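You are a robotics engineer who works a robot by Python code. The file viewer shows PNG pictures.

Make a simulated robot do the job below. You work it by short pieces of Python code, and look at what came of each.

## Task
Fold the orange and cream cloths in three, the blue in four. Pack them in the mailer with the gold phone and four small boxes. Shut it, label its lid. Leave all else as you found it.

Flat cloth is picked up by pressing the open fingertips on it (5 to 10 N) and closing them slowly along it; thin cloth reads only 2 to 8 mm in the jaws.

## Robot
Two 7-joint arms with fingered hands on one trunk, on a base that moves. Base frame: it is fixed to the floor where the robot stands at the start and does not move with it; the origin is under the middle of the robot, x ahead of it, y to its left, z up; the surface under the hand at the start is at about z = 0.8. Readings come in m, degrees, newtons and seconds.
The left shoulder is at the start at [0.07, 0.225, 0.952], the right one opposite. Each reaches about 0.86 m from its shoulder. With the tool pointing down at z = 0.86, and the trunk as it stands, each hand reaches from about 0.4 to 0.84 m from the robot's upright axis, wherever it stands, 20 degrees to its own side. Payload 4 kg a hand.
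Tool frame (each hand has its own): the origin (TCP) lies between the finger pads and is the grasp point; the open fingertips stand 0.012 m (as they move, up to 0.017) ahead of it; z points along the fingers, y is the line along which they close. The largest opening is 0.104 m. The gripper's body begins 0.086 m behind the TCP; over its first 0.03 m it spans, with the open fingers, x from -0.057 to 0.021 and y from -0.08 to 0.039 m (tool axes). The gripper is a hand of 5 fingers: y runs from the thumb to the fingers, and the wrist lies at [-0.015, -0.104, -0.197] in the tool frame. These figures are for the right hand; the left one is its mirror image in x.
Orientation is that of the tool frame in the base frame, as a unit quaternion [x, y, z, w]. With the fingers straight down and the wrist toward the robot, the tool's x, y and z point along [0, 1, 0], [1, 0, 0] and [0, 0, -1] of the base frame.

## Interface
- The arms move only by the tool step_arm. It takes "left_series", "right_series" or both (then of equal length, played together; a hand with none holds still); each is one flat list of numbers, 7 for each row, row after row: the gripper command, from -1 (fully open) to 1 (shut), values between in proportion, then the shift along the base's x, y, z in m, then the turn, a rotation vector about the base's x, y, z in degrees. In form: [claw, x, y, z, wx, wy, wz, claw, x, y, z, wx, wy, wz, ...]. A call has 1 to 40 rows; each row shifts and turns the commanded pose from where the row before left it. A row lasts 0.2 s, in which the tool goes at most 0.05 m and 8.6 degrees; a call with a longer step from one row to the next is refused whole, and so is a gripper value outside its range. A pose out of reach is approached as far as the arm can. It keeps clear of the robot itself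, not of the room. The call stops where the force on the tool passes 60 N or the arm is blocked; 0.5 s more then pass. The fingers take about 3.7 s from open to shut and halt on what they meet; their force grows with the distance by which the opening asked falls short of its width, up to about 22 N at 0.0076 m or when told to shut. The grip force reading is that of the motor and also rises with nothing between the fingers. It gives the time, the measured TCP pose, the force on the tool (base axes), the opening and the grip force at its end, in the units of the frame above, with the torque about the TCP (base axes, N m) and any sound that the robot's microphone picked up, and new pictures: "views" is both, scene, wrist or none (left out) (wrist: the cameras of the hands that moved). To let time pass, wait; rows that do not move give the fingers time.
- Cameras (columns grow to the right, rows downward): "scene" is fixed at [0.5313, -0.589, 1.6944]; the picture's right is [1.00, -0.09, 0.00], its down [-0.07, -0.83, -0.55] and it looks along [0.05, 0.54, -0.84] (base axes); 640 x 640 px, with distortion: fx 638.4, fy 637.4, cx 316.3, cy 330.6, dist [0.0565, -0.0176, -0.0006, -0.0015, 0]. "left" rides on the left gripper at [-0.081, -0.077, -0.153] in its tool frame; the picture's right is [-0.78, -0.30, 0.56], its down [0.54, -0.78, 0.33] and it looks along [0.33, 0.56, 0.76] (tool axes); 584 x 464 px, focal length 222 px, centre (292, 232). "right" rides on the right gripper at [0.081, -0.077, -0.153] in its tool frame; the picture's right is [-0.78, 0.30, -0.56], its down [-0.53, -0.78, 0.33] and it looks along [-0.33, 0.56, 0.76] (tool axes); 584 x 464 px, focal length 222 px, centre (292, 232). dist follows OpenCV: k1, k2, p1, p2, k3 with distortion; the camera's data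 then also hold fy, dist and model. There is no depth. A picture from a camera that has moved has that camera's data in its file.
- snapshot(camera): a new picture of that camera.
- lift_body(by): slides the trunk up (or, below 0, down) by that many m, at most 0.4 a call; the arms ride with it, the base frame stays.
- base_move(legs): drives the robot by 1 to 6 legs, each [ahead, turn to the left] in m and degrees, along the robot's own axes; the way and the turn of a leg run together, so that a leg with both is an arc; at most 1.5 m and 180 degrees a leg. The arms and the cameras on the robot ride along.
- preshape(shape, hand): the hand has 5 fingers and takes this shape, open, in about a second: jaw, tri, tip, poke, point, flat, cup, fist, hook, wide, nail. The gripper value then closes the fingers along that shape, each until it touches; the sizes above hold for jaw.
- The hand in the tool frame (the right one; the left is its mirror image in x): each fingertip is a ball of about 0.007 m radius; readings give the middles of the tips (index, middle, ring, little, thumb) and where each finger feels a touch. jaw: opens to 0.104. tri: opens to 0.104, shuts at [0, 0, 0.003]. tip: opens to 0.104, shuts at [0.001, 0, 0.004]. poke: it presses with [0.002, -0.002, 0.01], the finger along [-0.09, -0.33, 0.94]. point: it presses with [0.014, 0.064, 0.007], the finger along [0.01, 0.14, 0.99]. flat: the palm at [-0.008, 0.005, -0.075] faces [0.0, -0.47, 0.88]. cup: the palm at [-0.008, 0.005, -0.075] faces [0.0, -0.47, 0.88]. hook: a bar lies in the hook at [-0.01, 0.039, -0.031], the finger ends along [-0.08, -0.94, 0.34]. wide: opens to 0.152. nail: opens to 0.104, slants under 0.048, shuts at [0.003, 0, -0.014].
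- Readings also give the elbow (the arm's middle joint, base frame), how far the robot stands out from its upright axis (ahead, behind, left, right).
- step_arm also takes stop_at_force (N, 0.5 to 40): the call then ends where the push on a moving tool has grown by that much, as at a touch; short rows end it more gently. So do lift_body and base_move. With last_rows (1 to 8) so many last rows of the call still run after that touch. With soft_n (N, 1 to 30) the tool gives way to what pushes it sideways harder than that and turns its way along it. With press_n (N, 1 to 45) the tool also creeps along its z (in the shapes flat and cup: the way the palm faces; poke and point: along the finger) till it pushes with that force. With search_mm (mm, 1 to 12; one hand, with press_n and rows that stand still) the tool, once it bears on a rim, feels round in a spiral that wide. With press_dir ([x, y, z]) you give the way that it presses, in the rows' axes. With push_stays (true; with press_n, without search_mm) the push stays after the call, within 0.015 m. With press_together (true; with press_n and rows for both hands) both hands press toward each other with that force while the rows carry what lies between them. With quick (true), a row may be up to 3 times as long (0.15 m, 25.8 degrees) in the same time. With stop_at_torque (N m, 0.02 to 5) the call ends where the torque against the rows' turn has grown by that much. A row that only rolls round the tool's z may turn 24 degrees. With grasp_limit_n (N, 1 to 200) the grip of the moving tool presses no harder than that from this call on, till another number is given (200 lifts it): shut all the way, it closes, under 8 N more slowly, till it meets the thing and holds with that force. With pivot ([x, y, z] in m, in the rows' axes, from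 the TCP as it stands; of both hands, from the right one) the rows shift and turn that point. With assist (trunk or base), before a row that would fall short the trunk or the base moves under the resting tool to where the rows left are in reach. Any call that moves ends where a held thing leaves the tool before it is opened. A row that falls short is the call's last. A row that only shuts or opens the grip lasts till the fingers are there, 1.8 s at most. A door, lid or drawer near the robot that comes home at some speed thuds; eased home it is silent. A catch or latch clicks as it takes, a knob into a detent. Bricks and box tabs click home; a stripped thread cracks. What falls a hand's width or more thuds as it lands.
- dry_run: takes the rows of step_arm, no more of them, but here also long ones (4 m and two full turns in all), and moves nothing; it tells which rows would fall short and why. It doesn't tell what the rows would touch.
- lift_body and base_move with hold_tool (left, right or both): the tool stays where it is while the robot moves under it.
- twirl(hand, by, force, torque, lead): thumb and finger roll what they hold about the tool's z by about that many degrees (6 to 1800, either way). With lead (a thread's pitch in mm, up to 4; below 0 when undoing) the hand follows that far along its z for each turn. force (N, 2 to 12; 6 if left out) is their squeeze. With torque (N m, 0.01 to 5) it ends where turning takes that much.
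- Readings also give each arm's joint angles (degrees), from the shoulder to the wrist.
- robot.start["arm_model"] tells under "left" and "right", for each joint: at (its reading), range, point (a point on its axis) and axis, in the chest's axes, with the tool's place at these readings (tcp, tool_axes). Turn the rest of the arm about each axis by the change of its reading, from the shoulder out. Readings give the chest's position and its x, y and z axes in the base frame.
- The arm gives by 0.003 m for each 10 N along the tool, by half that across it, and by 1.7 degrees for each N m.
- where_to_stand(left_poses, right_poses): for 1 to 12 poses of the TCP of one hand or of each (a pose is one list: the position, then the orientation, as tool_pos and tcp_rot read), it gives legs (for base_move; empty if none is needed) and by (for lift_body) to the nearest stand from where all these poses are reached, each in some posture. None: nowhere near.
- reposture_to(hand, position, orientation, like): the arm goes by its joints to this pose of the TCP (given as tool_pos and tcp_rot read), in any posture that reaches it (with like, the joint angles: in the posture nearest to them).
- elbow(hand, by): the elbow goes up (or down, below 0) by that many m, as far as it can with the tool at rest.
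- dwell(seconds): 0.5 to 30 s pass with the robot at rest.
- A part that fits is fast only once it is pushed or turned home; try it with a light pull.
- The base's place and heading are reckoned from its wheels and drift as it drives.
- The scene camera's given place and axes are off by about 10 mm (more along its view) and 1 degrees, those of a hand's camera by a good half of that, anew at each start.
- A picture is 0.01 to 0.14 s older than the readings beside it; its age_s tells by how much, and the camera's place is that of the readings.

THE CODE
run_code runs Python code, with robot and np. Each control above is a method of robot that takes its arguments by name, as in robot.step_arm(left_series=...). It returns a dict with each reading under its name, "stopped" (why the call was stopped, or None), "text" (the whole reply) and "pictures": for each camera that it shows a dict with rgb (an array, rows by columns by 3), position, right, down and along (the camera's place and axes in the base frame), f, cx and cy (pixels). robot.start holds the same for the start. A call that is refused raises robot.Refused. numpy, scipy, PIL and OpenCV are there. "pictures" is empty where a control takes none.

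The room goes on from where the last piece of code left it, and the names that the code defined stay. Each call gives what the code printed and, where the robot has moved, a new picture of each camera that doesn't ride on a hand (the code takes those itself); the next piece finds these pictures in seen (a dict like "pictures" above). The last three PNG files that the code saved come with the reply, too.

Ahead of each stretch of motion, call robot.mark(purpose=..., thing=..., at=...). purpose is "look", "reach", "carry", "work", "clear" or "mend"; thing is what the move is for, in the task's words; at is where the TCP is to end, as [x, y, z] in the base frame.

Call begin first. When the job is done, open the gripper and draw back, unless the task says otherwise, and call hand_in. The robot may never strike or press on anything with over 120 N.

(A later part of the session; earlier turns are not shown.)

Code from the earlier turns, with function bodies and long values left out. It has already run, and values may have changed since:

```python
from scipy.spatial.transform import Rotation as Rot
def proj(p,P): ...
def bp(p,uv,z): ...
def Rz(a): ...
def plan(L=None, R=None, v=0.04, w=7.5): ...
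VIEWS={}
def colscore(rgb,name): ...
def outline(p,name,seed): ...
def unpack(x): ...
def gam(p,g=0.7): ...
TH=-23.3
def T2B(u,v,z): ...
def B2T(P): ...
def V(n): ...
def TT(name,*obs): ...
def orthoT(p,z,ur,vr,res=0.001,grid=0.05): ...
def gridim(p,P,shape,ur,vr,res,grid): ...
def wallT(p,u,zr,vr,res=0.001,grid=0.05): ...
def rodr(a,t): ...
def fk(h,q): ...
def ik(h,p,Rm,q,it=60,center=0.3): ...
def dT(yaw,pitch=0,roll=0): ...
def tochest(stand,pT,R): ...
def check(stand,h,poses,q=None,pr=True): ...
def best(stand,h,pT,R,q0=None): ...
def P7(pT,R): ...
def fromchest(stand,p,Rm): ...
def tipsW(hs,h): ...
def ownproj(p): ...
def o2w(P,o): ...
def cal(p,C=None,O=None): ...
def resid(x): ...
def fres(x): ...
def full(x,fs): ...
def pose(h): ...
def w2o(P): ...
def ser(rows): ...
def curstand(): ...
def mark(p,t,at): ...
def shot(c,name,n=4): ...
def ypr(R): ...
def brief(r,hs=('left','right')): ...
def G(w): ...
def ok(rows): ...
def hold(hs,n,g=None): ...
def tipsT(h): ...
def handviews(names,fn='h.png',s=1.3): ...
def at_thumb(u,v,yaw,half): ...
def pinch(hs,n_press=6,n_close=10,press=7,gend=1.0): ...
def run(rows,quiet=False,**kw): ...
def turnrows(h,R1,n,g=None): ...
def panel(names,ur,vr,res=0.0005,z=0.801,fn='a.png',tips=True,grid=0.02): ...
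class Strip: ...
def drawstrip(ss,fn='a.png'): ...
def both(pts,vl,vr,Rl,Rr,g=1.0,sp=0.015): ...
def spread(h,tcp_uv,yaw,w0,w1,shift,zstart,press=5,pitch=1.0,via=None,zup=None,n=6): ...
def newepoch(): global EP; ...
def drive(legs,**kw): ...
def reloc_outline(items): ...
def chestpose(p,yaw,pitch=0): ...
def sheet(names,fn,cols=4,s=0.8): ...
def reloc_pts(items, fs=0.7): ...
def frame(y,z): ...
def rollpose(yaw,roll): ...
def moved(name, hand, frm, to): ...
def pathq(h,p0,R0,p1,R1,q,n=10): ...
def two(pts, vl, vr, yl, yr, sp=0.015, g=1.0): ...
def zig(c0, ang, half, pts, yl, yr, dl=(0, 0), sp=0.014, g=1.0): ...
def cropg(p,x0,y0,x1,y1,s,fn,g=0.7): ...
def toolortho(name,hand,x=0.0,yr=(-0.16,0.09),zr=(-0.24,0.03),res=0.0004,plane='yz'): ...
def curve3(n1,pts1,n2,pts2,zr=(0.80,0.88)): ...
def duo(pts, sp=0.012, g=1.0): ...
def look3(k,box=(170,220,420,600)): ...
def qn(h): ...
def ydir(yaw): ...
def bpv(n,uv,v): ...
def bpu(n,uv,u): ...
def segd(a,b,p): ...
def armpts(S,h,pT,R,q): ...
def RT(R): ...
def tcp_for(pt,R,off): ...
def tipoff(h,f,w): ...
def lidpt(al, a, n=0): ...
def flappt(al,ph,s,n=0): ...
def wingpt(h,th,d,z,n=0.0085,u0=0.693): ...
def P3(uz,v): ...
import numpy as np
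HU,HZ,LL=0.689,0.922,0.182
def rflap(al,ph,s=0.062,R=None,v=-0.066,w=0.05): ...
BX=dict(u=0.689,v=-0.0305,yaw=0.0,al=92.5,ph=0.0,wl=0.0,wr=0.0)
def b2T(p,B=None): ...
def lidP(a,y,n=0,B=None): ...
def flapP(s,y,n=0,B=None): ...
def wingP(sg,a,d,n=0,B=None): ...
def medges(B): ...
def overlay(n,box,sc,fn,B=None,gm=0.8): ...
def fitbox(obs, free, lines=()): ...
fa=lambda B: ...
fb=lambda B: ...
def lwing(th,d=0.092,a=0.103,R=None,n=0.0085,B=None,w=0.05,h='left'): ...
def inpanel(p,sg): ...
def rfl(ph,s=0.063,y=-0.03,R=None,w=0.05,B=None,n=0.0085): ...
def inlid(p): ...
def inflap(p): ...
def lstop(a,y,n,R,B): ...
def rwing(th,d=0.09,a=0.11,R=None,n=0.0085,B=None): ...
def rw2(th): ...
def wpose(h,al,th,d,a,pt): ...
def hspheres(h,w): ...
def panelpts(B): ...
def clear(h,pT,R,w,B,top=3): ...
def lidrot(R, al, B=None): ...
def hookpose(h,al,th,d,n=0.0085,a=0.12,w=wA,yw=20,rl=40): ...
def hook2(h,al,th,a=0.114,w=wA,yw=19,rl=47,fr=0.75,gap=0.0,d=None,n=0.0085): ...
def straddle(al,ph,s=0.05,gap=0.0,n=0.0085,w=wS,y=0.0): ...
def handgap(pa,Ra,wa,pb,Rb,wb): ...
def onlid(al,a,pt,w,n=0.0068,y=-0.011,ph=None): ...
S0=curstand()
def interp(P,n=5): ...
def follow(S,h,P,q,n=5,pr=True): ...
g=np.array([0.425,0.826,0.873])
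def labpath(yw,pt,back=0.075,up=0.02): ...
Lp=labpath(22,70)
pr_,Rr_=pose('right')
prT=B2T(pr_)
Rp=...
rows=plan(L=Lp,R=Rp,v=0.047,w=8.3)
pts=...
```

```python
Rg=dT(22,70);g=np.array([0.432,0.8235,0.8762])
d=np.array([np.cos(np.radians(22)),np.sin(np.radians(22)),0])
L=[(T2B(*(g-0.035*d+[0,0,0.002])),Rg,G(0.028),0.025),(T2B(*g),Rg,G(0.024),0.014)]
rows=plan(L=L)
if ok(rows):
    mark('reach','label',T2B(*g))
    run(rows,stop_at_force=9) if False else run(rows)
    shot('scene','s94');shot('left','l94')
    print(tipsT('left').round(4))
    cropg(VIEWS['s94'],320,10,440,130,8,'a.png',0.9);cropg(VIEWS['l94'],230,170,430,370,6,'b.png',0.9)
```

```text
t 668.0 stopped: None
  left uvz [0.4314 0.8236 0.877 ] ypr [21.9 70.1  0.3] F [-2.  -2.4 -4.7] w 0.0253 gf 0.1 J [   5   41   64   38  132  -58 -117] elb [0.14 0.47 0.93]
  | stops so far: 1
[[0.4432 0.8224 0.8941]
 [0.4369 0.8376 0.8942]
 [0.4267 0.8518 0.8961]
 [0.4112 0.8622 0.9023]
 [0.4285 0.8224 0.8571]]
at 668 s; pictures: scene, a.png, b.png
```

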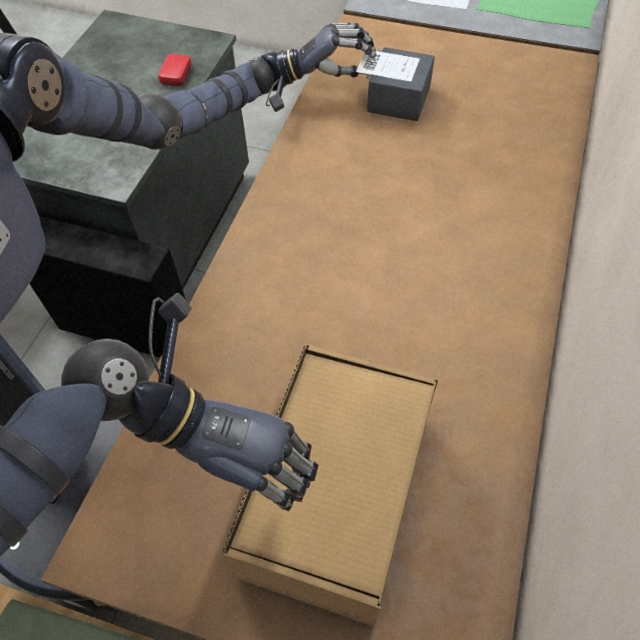

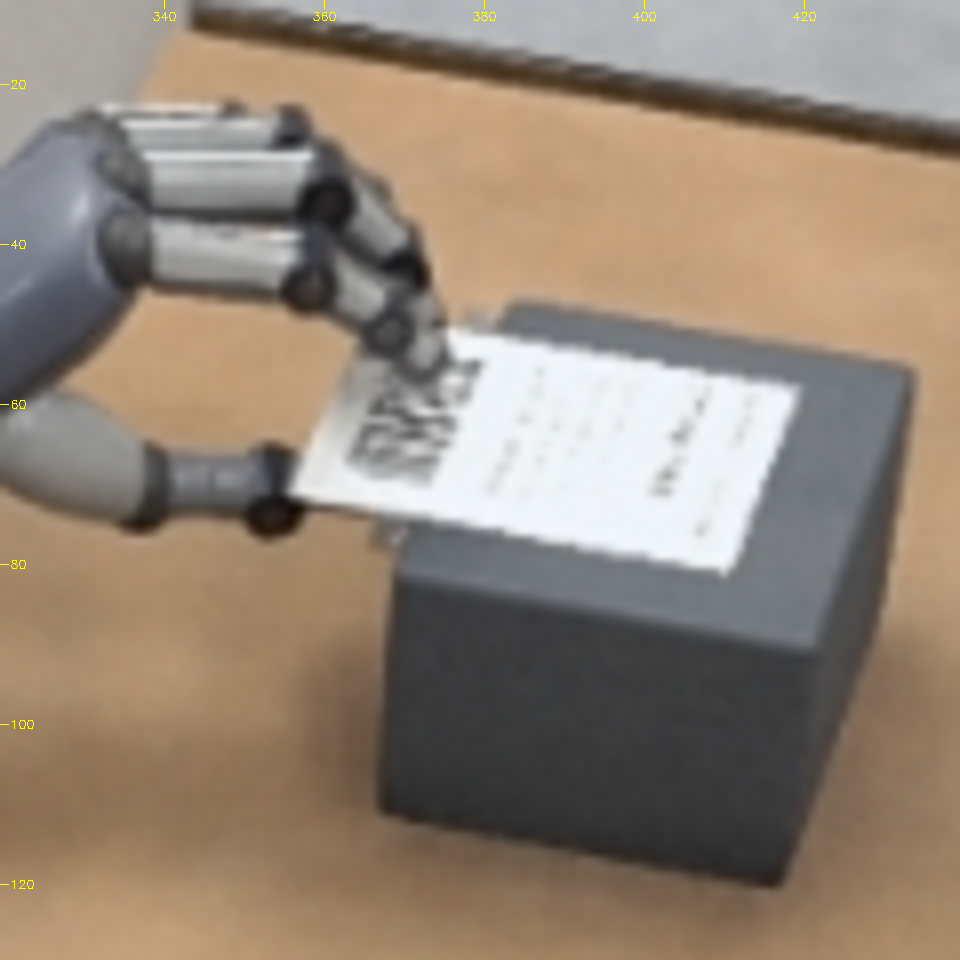

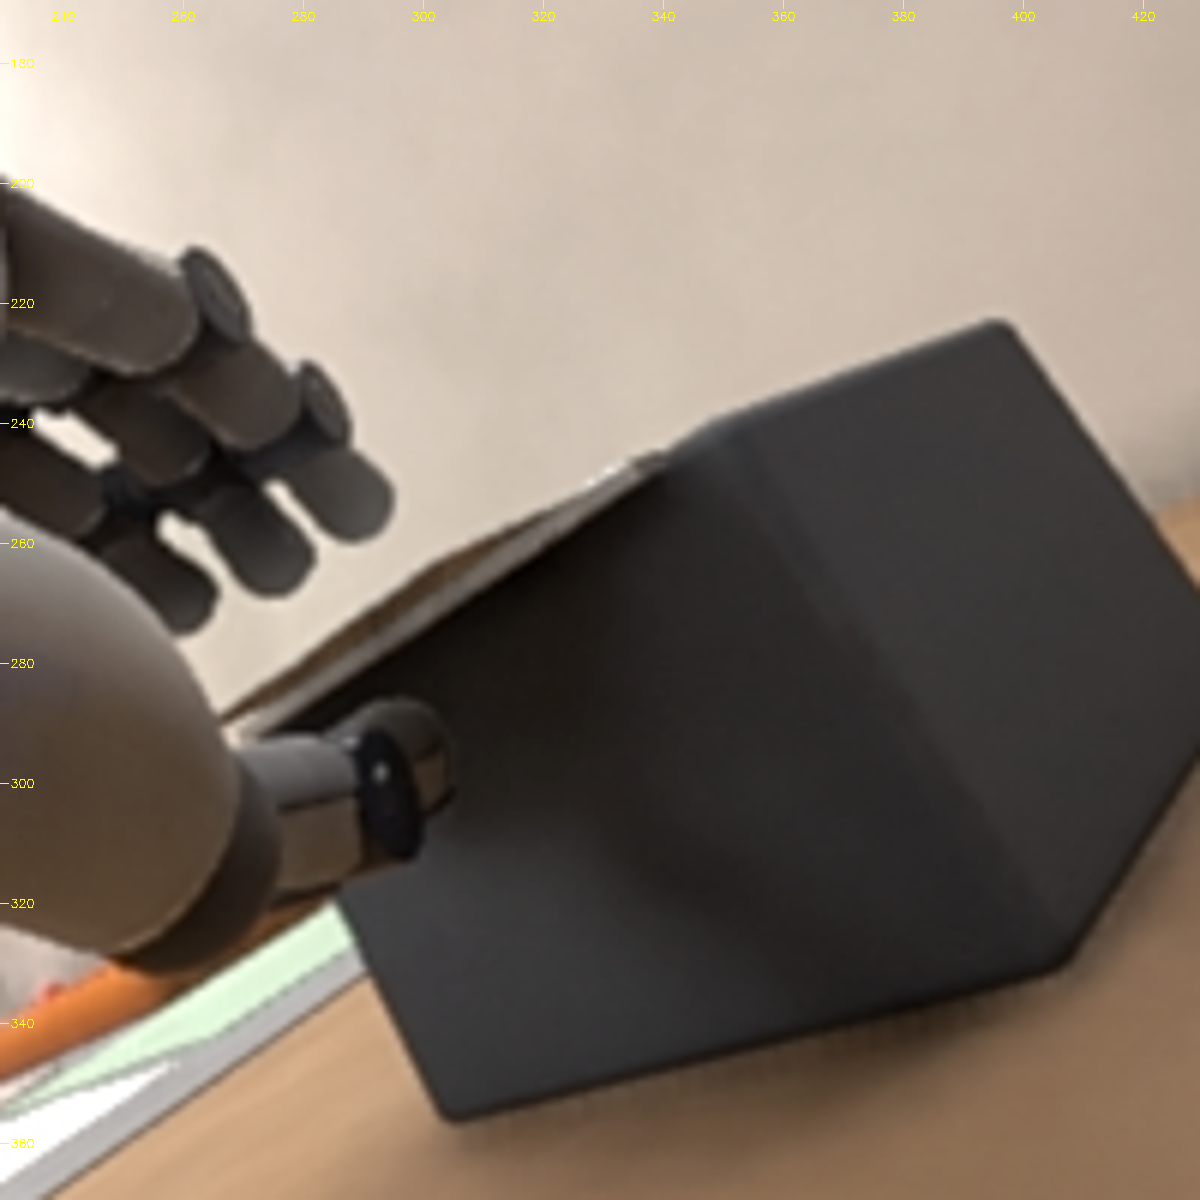

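```python
mark('work','label',T2B(*(g+[-0.01,0,0.03])))
r=run(hold(['left'],6,1.0),grasp_limit_n=8)
shot('scene','s95');shot('left','l95')
cropg(VIEWS['s95'],320,10,440,130,8,'a.png',0.9);cropg(VIEWS['l95'],230,170,430,370,6,'b.png',0.9)
print(tipsT('left').round(4))
```

```text
t 670.3 stopped: None
  left uvz [0.4317 0.8236 0.8779] ypr [21.9 70.3  0.3] F [-1.5 -2.  -1.8] w 0.0 gf 8.3 J [   5   41   64   37  132  -58 -117] elb [0.14 0.47 0.93]
  | left_mean force: [-2.93, -1.59, -3.57]
  | left_touch: [[-0.0057, 0.0, 0.0061], [0.0114, -0.0006, 0.0055], [0.0276, -0.0021, 0.002], -, [-0.0003, -0.0034, -0.003]]
  | right_mean force: [-0.55, 0.95, -0.45]
  | stops so far: 1
[[0.4388 0.8195 0.8803]
 [0.4328 0.8355 0.8803]
 [0.4224 0.8503 0.8809]
 [0.4066 0.8597 0.8841]
 [0.4305 0.8235 0.8689]]
at 670 s; pictures: scene, a.png, b.png
```

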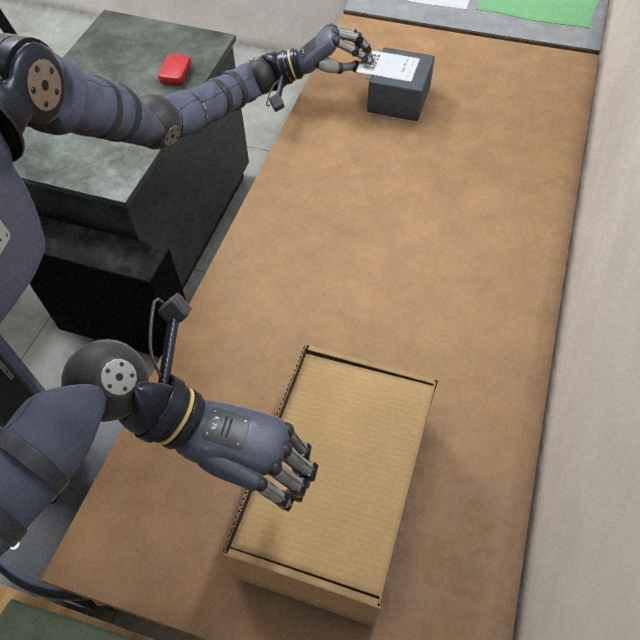

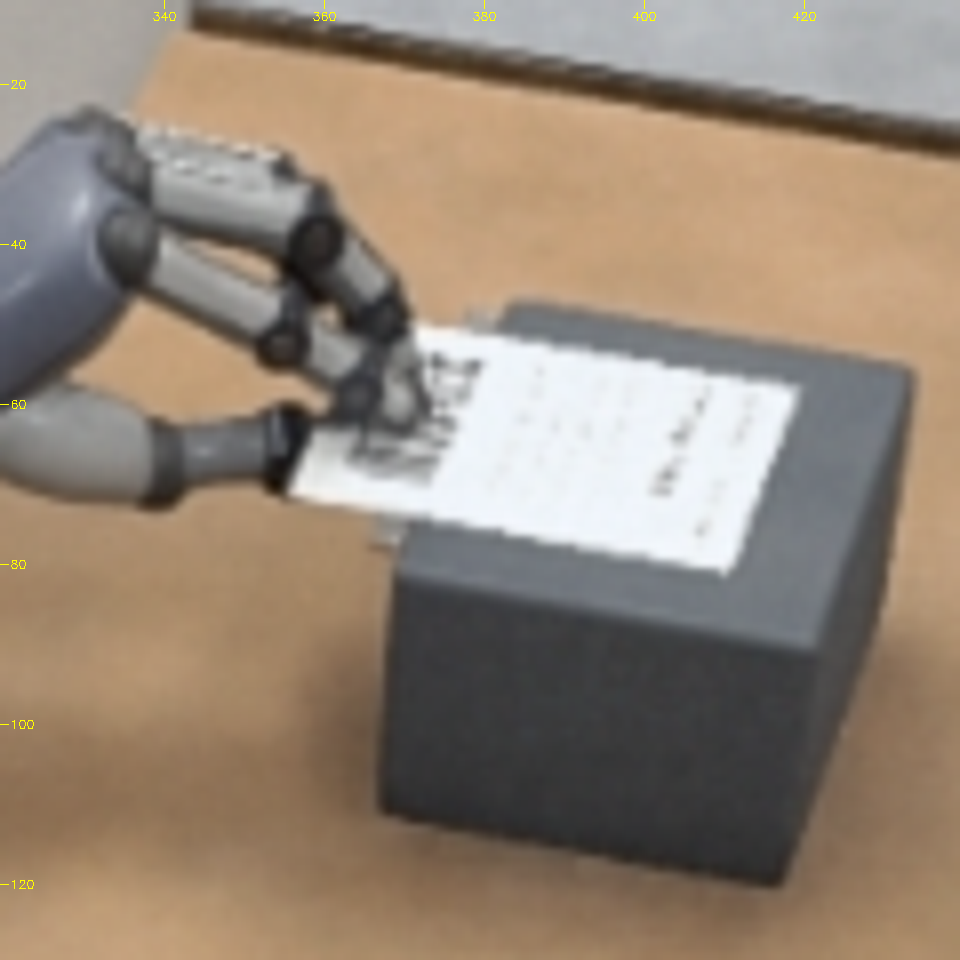

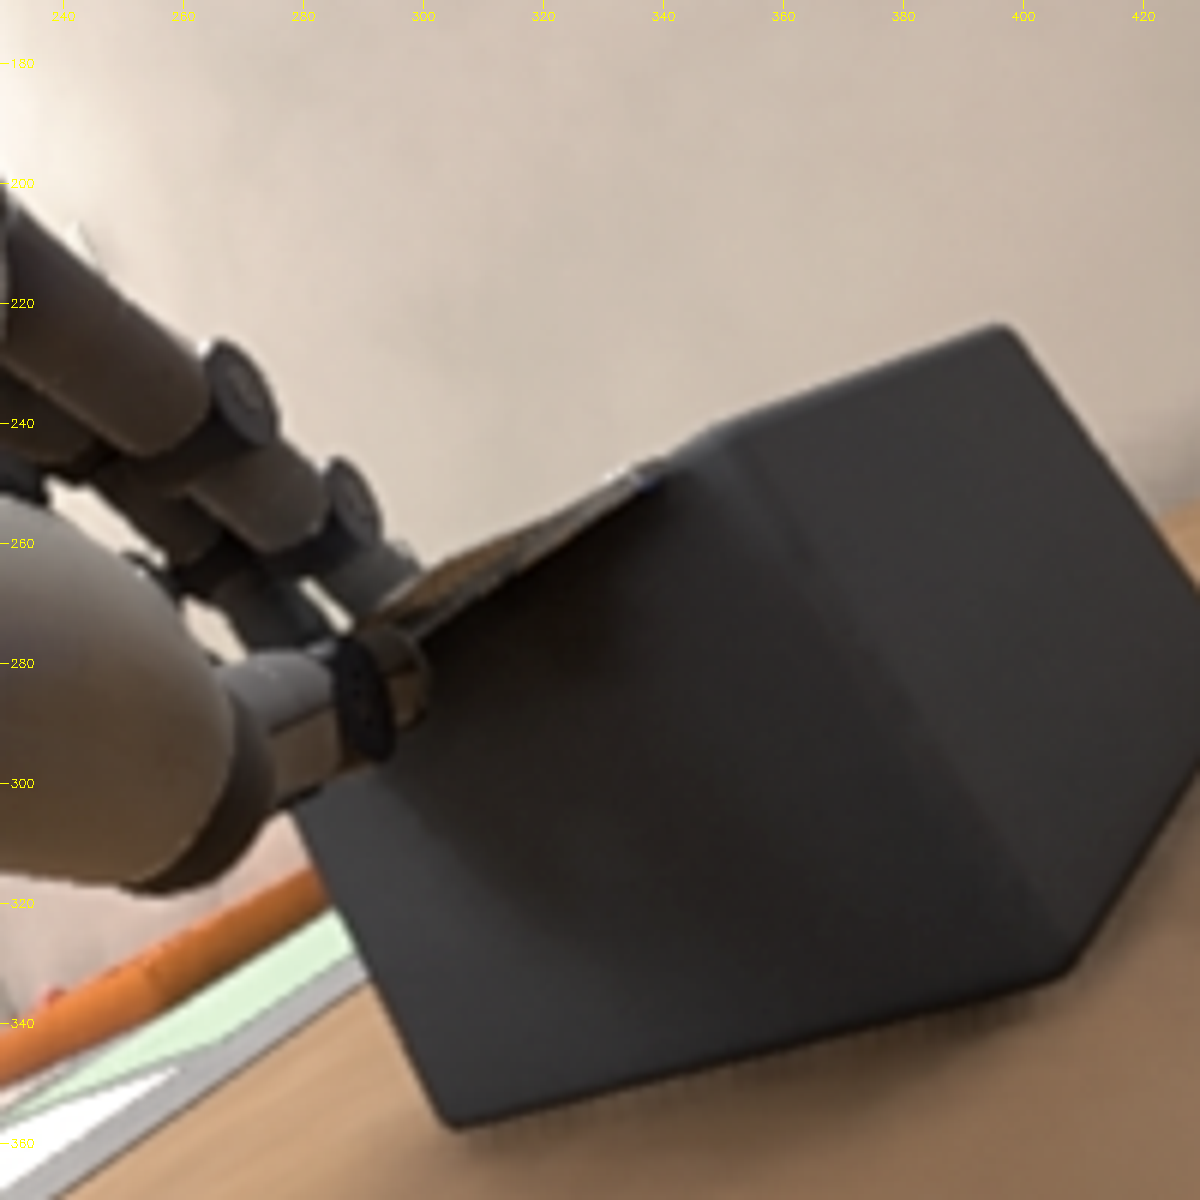

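```python
g1=B2T(pose('left')[0])
L=[(T2B(*(g1+[-0.003,0,0.015])),Rg,1.0,0.005),(T2B(*(g1+[-0.010,-0.002,0.045])),Rg,1.0,0.008)]
rows=plan(L=L)
if ok(rows):
    mark('carry','label',L[-1][0])
    run(rows,stop_at_force=10)
    shot('scene','s96');shot('left','l96')
    cropg(VIEWS['s96'],320,0,440,130,8,'a.png',0.9);cropg(VIEWS['l96'],230,170,430,370,6,'b.png',0.9)
```

```text
t 672.7 stopped: None
  left uvz [0.422  0.8207 0.9217] ypr [21.9 69.5 -0.3] F [-1.2 -3.  -5.8] w 0.0 gf 8.0 J [  -1   39   65   53  130  -50 -106] elb [0.11 0.46 0.92]
  | left_touch: [[-0.0062, -0.0021, 0.0036], [0.0106, -0.0026, 0.0026], -, -, [-0.0005, -0.0021, 0.0017]]
  | stops so far: 1
at 673 s; pictures: scene, a.png, b.png
```

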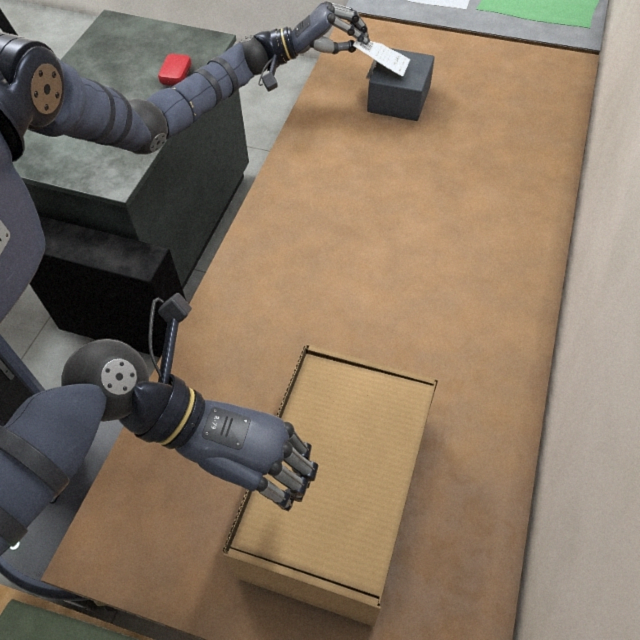

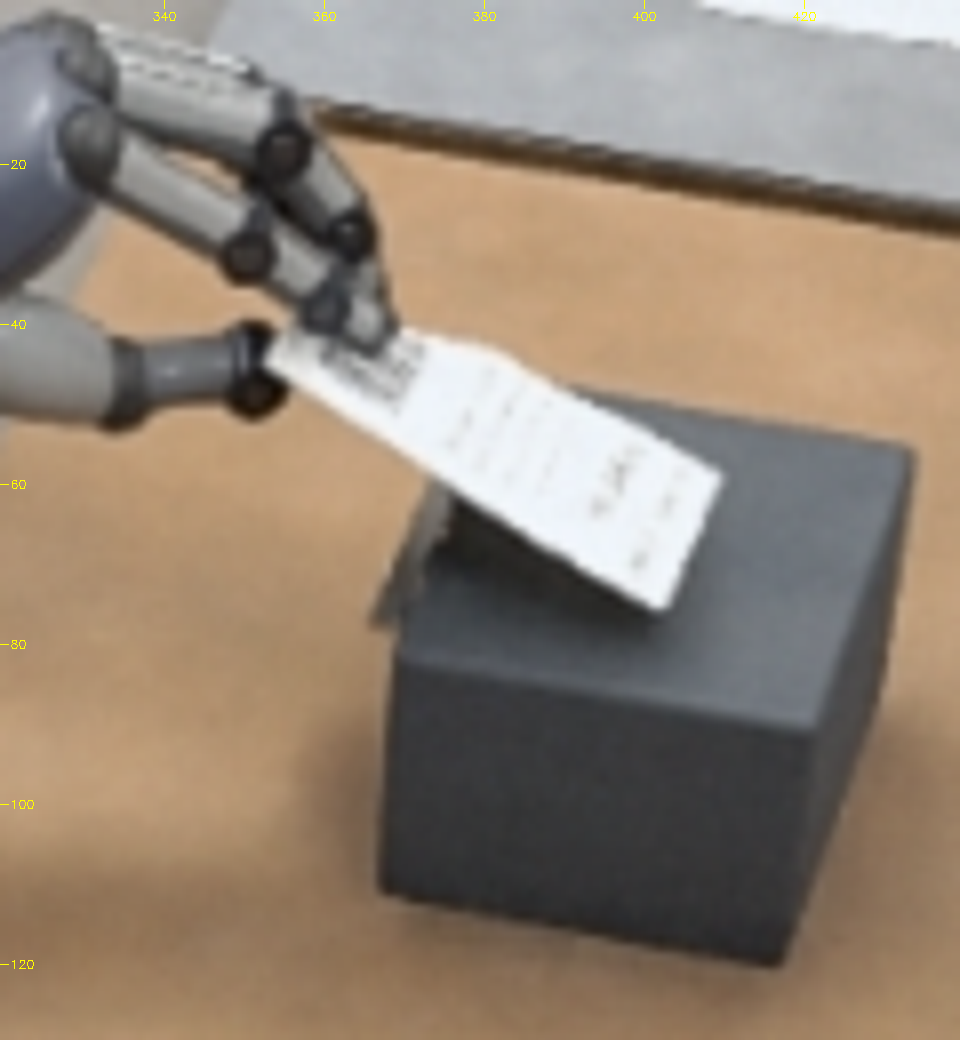

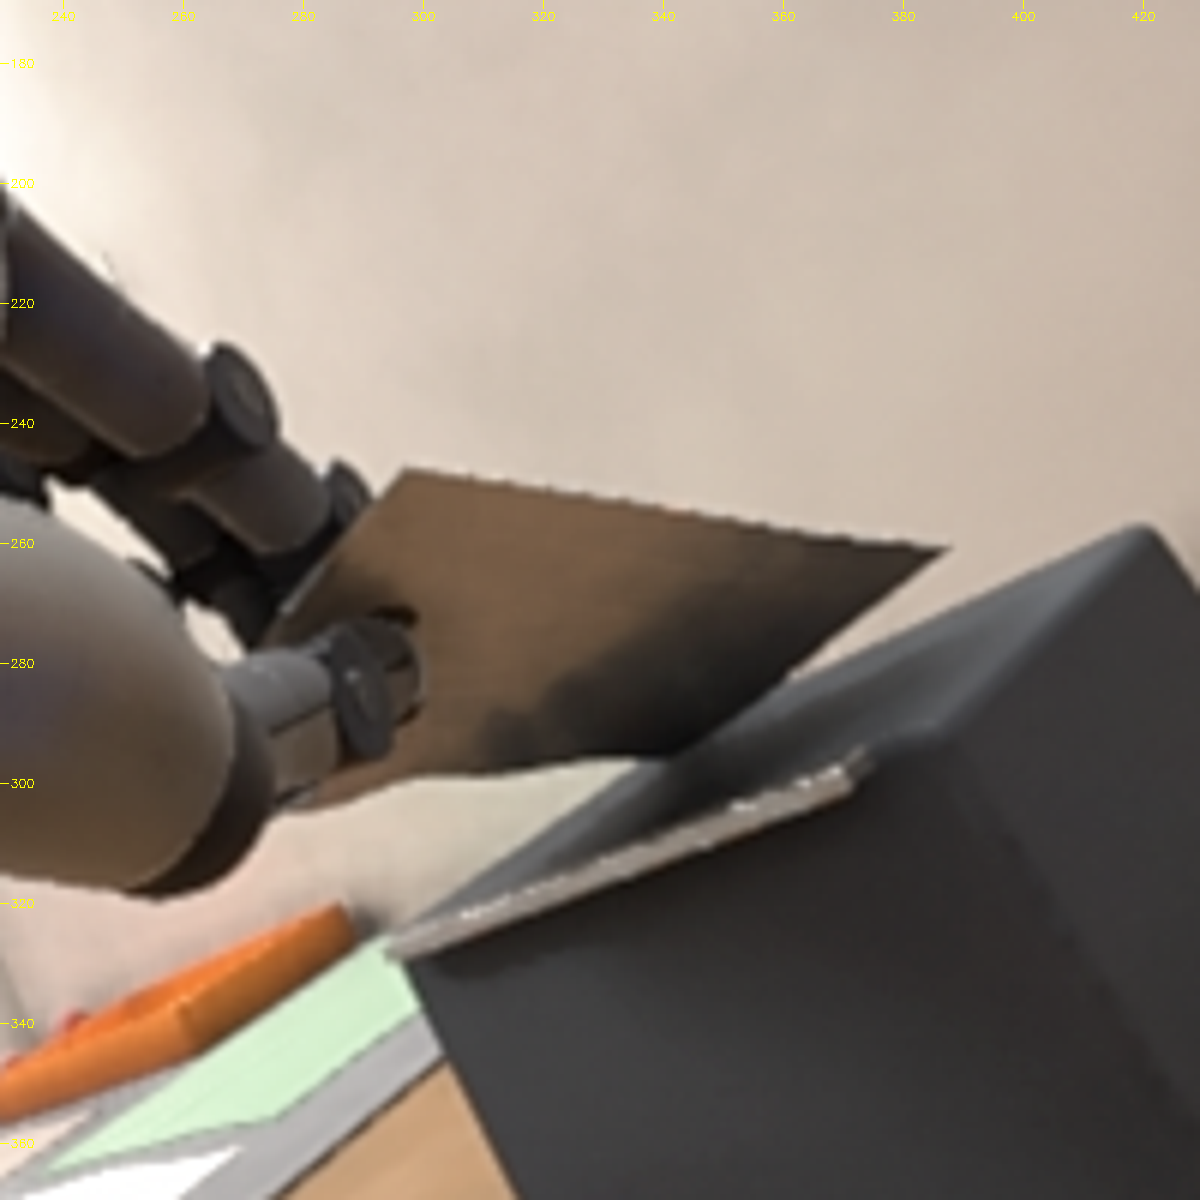

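```python
pL,RLc=pose('left');pT=B2T(pL);M=RT(RLc)
nr=TT('nearR',('s96',(352.5,43.5)),('l96',(297,247.5)));fr_=TT('farR',('s96',(402.3,75.7)),('l96',(387.7,261)))
print(M.inv().apply(nr-pT).round(4),M.inv().apply(fr_-pT).round(4),np.linalg.norm(fr_-nr))
e1=M.inv().apply(fr_-nr);e1/=np.linalg.norm(e1);print(e1)
def labrot(yaw,slope,e1):
    n=np.array([0,1.,0]);n-=e1*(n@e1);n/=np.linalg.norm(n);A=np.c_[e1,np.cross(n,e1),n]
    y,s=np.radians(yaw),np.radians(slope);f=np.array([np.cos(y)*np.cos(s),np.sin(y)*np.cos(s),-np.sin(s)]);nn=np.array([np.cos(y)*np.sin(s),np.sin(y)*np.sin(s),np.cos(s)])
    return Rz(TH)*Rot.from_matrix(np.c_[f,np.cross(nn,f),nn]@A.T)
Rpre=labrot(-90.7,28,e1);print(RT(Rpre).as_matrix().T.round(2))
Lc=[(np.array([0.425,0.80,0.975]),dT(18,68)),(np.array([0.50,0.62,1.02]),dT(-5,66)),(np.array([0.615,0.33,1.03]),labrot(-60,26,e1)),(np.array([0.638,0.10,1.025]),labrot(-86,28,e1)),(np.array([0.636,0.012,1.005]),Rpre)]
follow(curstand(),'left',[(pT,RLc)]+Lc,qn('left'))
Rw=(T2B(0.60,-0.15,1.015),dT(5,12),G(0.012))
rows=plan(L=[(T2B(*p),R,1.0,0.04) for p,R in Lc],R=[(None,None,None)]*3+[Rw,Rw]);print(len(rows['left']),ok(rows))
```

```text
nearR [0.4096 0.784  0.9318] [0.0022 0.0022]
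farR [0.5137 0.7797 0.8876] [0.0003 0.0003]
[-0.0294  0.0005 -0.0271] [-0.072  -0.0078  0.0775] 0.11328515971829657
[-0.3762 -0.0736  0.9236]
[[ 0.93  0.33  0.15]
 [-0.   -0.4   0.92]
 [ 0.37 -0.85 -0.37]]
[0.425 0.8   0.975] m 57 dq 3 [  7.  36.  75.  65. 103. -58. -86.] elb [0.14 0.45 0.91] wr [0.21 0.75 0.95]
[0.5  0.62 1.02] m 53 dq 4 [  1.  30.  59.  90. 105. -58. -67.] elb [0.12 0.42 0.89] wr [0.28 0.65 1.  ]
[0.615 0.33  1.03 ] m 48 dq 9 [ 12.  26.  22.  96. 114. -56. -78.] elb [0.19 0.39 0.88] wr [0.46 0.48 1.  ]
[0.638 0.1   1.025] m 44 dq 6 [ 29.  21. -10.  87. 118. -56. -81.] elb [0.27 0.35 0.9 ] wr [0.56 0.31 1.01]
[0.636 0.012 1.005] m 39 dq 2 [ 32.  16. -21.  83. 119. -51. -87.] elb [0.29 0.32 0.9 ] wr [0.58 0.23 0.99]
25 True
at 673 s; pictures: scene
```

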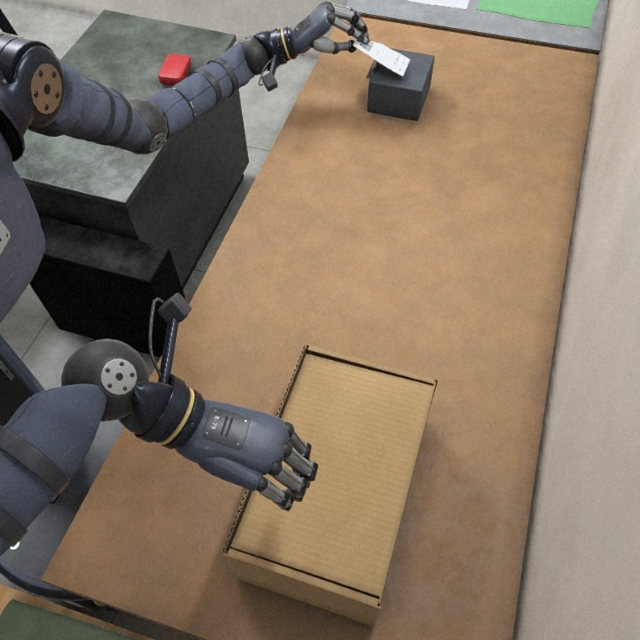

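```python
Rw=(T2B(0.625,-0.15,1.005),dT(2,3),G(0.03))
rows=plan(L=[(T2B(*p),R,1.0,0.04) for p,R in Lc],R=[(None,None,None)]*3+[(T2B(0.615,-0.14,1.008),dT(3,5),G(0.03)),Rw])
if ok(rows):
    mark('carry','label',T2B(*Lc[-1][0]))
    run(rows)
    shot('scene','s97');shot('left','l97');shot('right','r97')
    overlay('s97',(200,320,460,640),4,'a.png');overlay('l97',(200,160,500,400),4,'b.png');overlay('r97',(0,40,384,400),3,'c.png')
```

```text
t 678.8 stopped: None
  left uvz [0.6355 0.0121 1.0062] ypr [-70.   68.1   8.9] F [-2.6 -2.9 -1.2] w 0.0 gf 8.0 J [ 32  15 -20  83 119 -51 -87] elb [0.29 0.32 0.9 ]
  right uvz [ 0.6245 -0.15    1.0056] ypr [ 2.1  3.6 -0. ] F [-1.4 -0.2  0.8] w 0.0307 gf 0.2 J [100  45 -97 107  60 -69  67] elb [ 0.34 -0.43  1.2 ]
  | left_touch: [[-0.008, -0.0012, 0.0037], [0.0121, -0.0017, 0.0034], -, -, [-0.0001, -0.0028, 0.0029]]
  | stops so far: 1
at 679 s; pictures: scene, a.png, b.png, c.png
```

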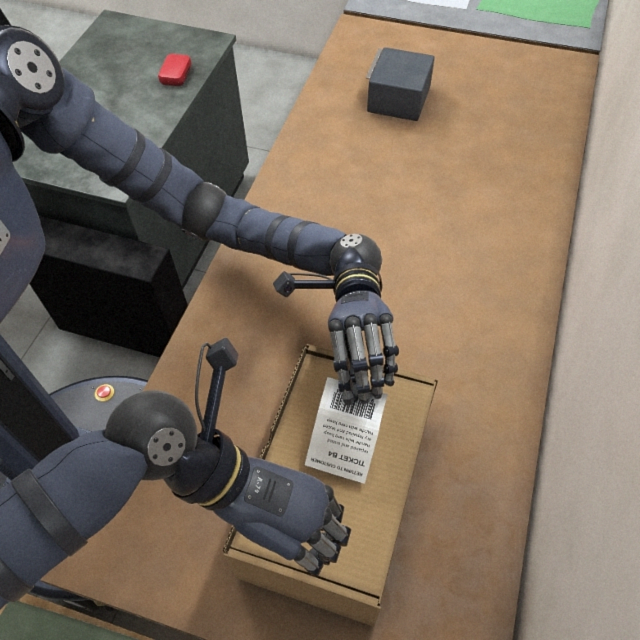

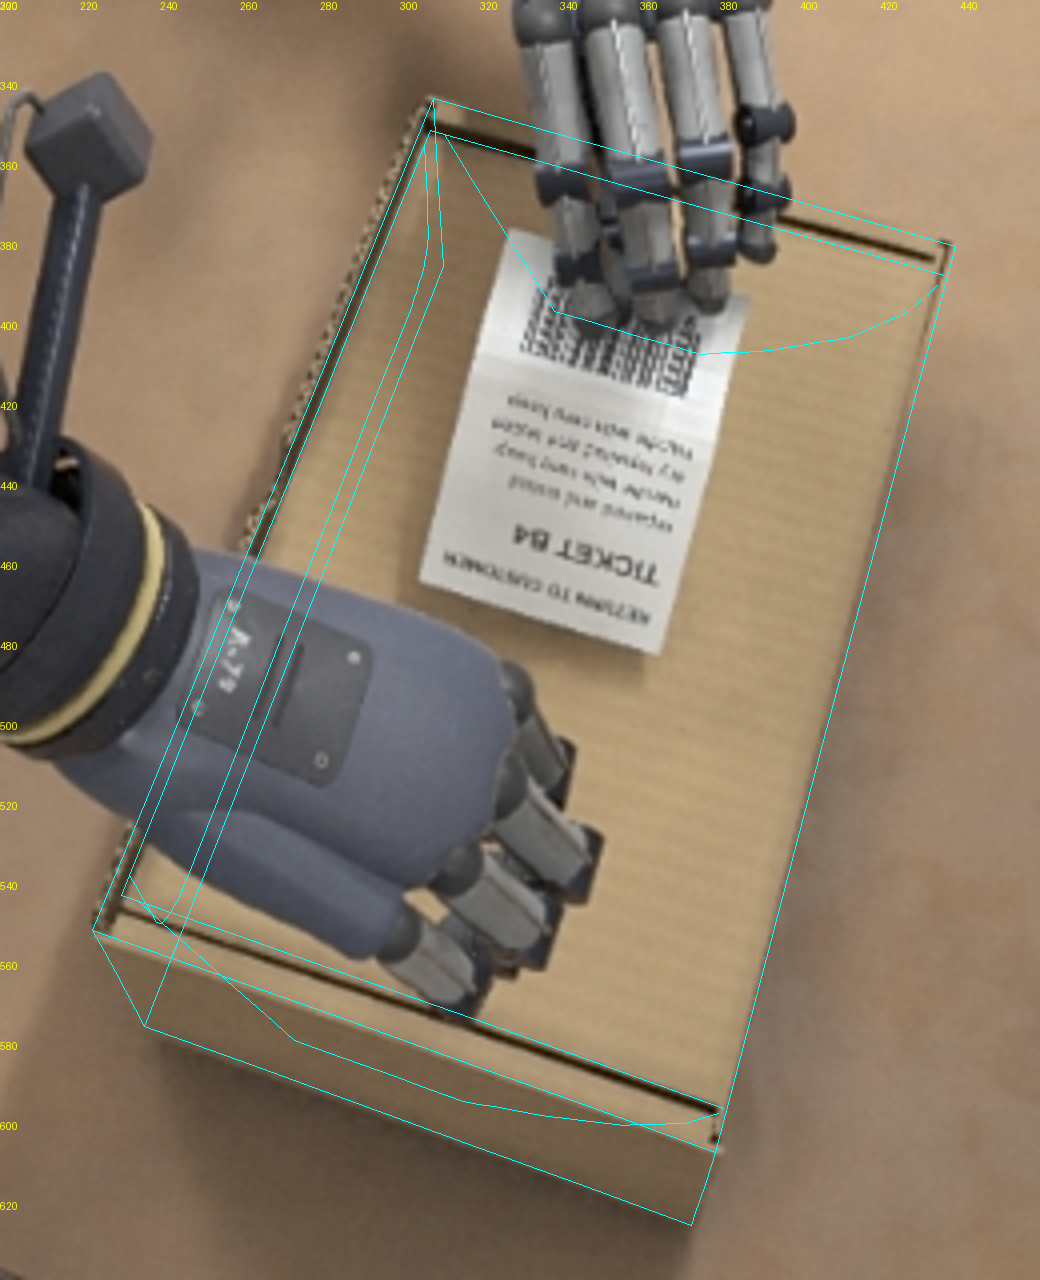

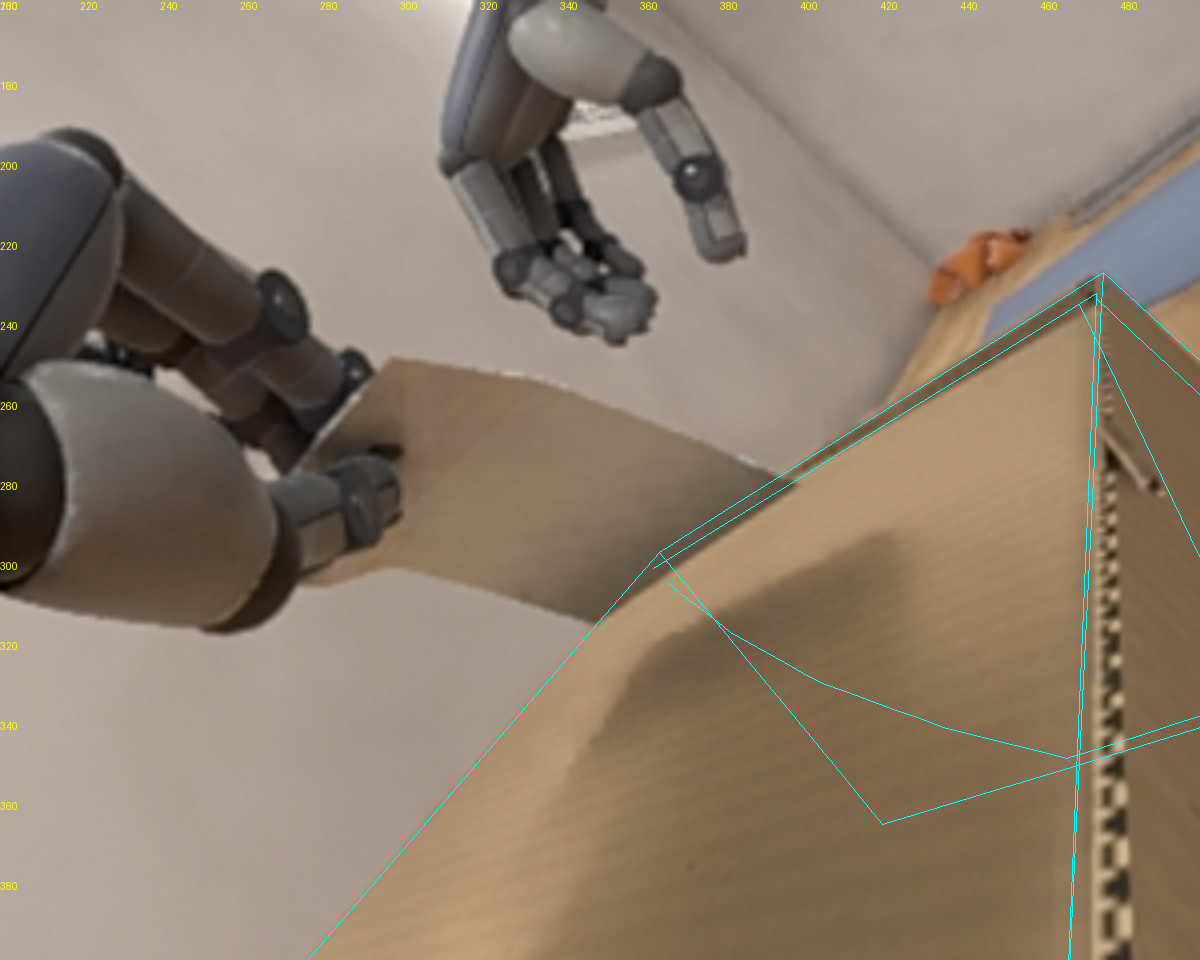

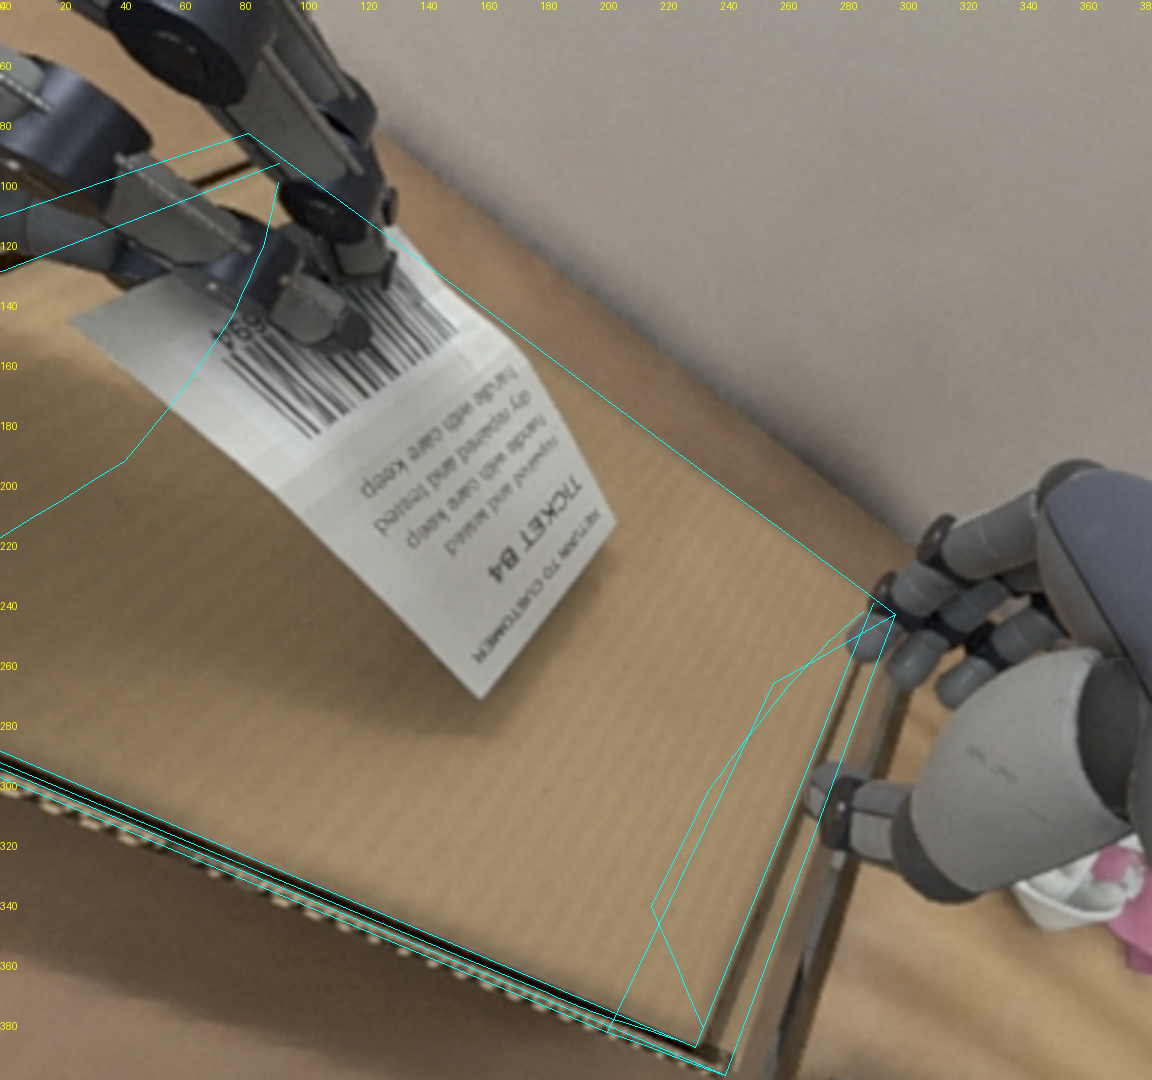

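```python
c_nR=TT('nearR',('s97',(325,375.3)),('r97',(22.5,144.3)),('l97',(296,247.7)))
c_fR=TT('farR',('s97',(302.3,463.3)),('r97',(157.3,271)),('l97',(398,279.3)))
c_fL=TT('farL',('s97',(363,482)),('r97',(202.7,211.7)),('l97',(347,314.7)))
c_nL=TT('nearL',('s97',(385.3,392.5)),('r97',(129.5,113.5)))
c_bR=TT('bendR',('s97',(315.3,411)),('r97',(90,201)),('l97',(333,254)))
c_bL=TT('bendL',('s97',(377,429.5)),('r97',(172,157)),('l97',(298,299.7)))
print(np.linalg.norm(c_bR-c_nR),np.linalg.norm(c_fR-c_bR),np.linalg.norm(c_fR-c_fL))
print('lid centre',lidP(LL/2,0,0))
print(tipsT('left').round(4))
```

```text
nearR [0.5975 0.0242 1.0115] [0.0026 0.0019 0.0012]
farR [ 0.5952 -0.0625  0.9416] [0.0018 0.0006 0.0012]
farL [ 0.6709 -0.0615  0.9385] [0.001  0.0008 0.0001]
nearL [0.6696 0.0247 1.0006] [0.0049 0.0049]
bendR [ 0.5978 -0.0112  0.9931] [0.0043 0.0023 0.0024]
bendL [ 0.6713 -0.0142  0.9839] [0.0023 0.0018 0.0007]
0.039913223832461056 0.07270019248928829 0.07576017768304315
lid centre [ 0.634  -0.0385  0.922 ]
[[0.6303 0.0044 1.0068]
 [0.6479 0.0125 1.0099]
 [0.6608 0.0225 1.0116]
 [0.6711 0.0353 1.0191]
 [0.6368 0.0126 0.998 ]]
at 679 s; pictures: none, as the robot has not moved
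```

```python
Rm=labrot(-90.7,32,e1);Re=labrot(-90.7,36,e1)
Lp=[((0.6365,-0.018,0.997),Rpre),((0.6365,-0.0215,0.9885),Rpre),((0.6365,-0.014,0.9797),labrot(-90.7,30,e1)),((0.6365,-0.0071,0.970),labrot(-90.7,33,e1)),((0.6365,-0.0028,0.9618),Re)]
Rpz=dT(-0.7,-1)
Rp=[(0.628,-0.14,1.0),(0.631,-0.13,0.992),(0.633,-0.11,0.982),(0.634,-0.09,0.97),(0.634,-0.08,0.957)]
Bc=dict(BX,al=0,ph=90)
for (p,R_),q in zip(Lp,Rp): print(clear('left',np.array(p),R_,0.0,Bc),handgap(np.array(p),R_,0.0,np.array(q),Rpz,0.03))
rows=plan(L=[(T2B(*p),R_,1.0,0.012) for p,R_ in Lp],R=[(T2B(*q),Rpz,G(0.03)) for q in Rp]);print(len(rows['left']))
if ok(rows):
    mark('carry','label',T2B(*Lp[-1][0]))
    run(rows)
    shot('scene','s98');shot('left','l98');shot('right','r98')
    cropg(VIEWS['s98'],260,360,420,560,6,'a.png',0.9);cropg(VIEWS['l98'],240,200,460,360,5,'b.png',0.8);cropg(VIEWS['r98'],80,140,340,380,4,'c.png',0.8)
```

```text
box/cam 30 lid/cam 35 flap/cam 36 (np.float64(0.096), 'i0', 'i0')
box/cam 23 lid/t2 27 flap/cam 29 (np.float64(0.083), 'i0', 'i0')
lid/t2 21 box/cam 21 wl/heel 29 (np.float64(0.071), 'i0', 'i0')
lid/t2 14 box/cam 22 wl/te 26 (np.float64(0.059), 'i0', 'i0')
lid/t2 9 wl/te 21 box/te 21 (np.float64(0.054), 'i0', 'i0')
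7
t 680.8 stopped: None
  left uvz [ 0.6366 -0.0027  0.9618] ypr [-71.6  60.   11.3] F [-2.9 -4.2 -2. ] w 0.0 gf 8.1 J [ 33  16 -24  81 113 -51 -87] elb [0.29 0.32 0.91]
  right uvz [ 0.6344 -0.0799  0.9562] ypr [-0.6 -1.1  0. ] F [-0.3 -0.6  1.3] w 0.0307 gf 0.0 J [ 96  31 -99  98  59 -71  75] elb [ 0.39 -0.37  1.19]
  | left_touch: [[-0.005, -0.0019, 0.0038], [0.011, -0.002, 0.003], -, -, [0.0008, -0.0032, 0.0032]]
  | stops so far: 1
at 681 s; pictures: scene, a.png, b.png, c.png
```

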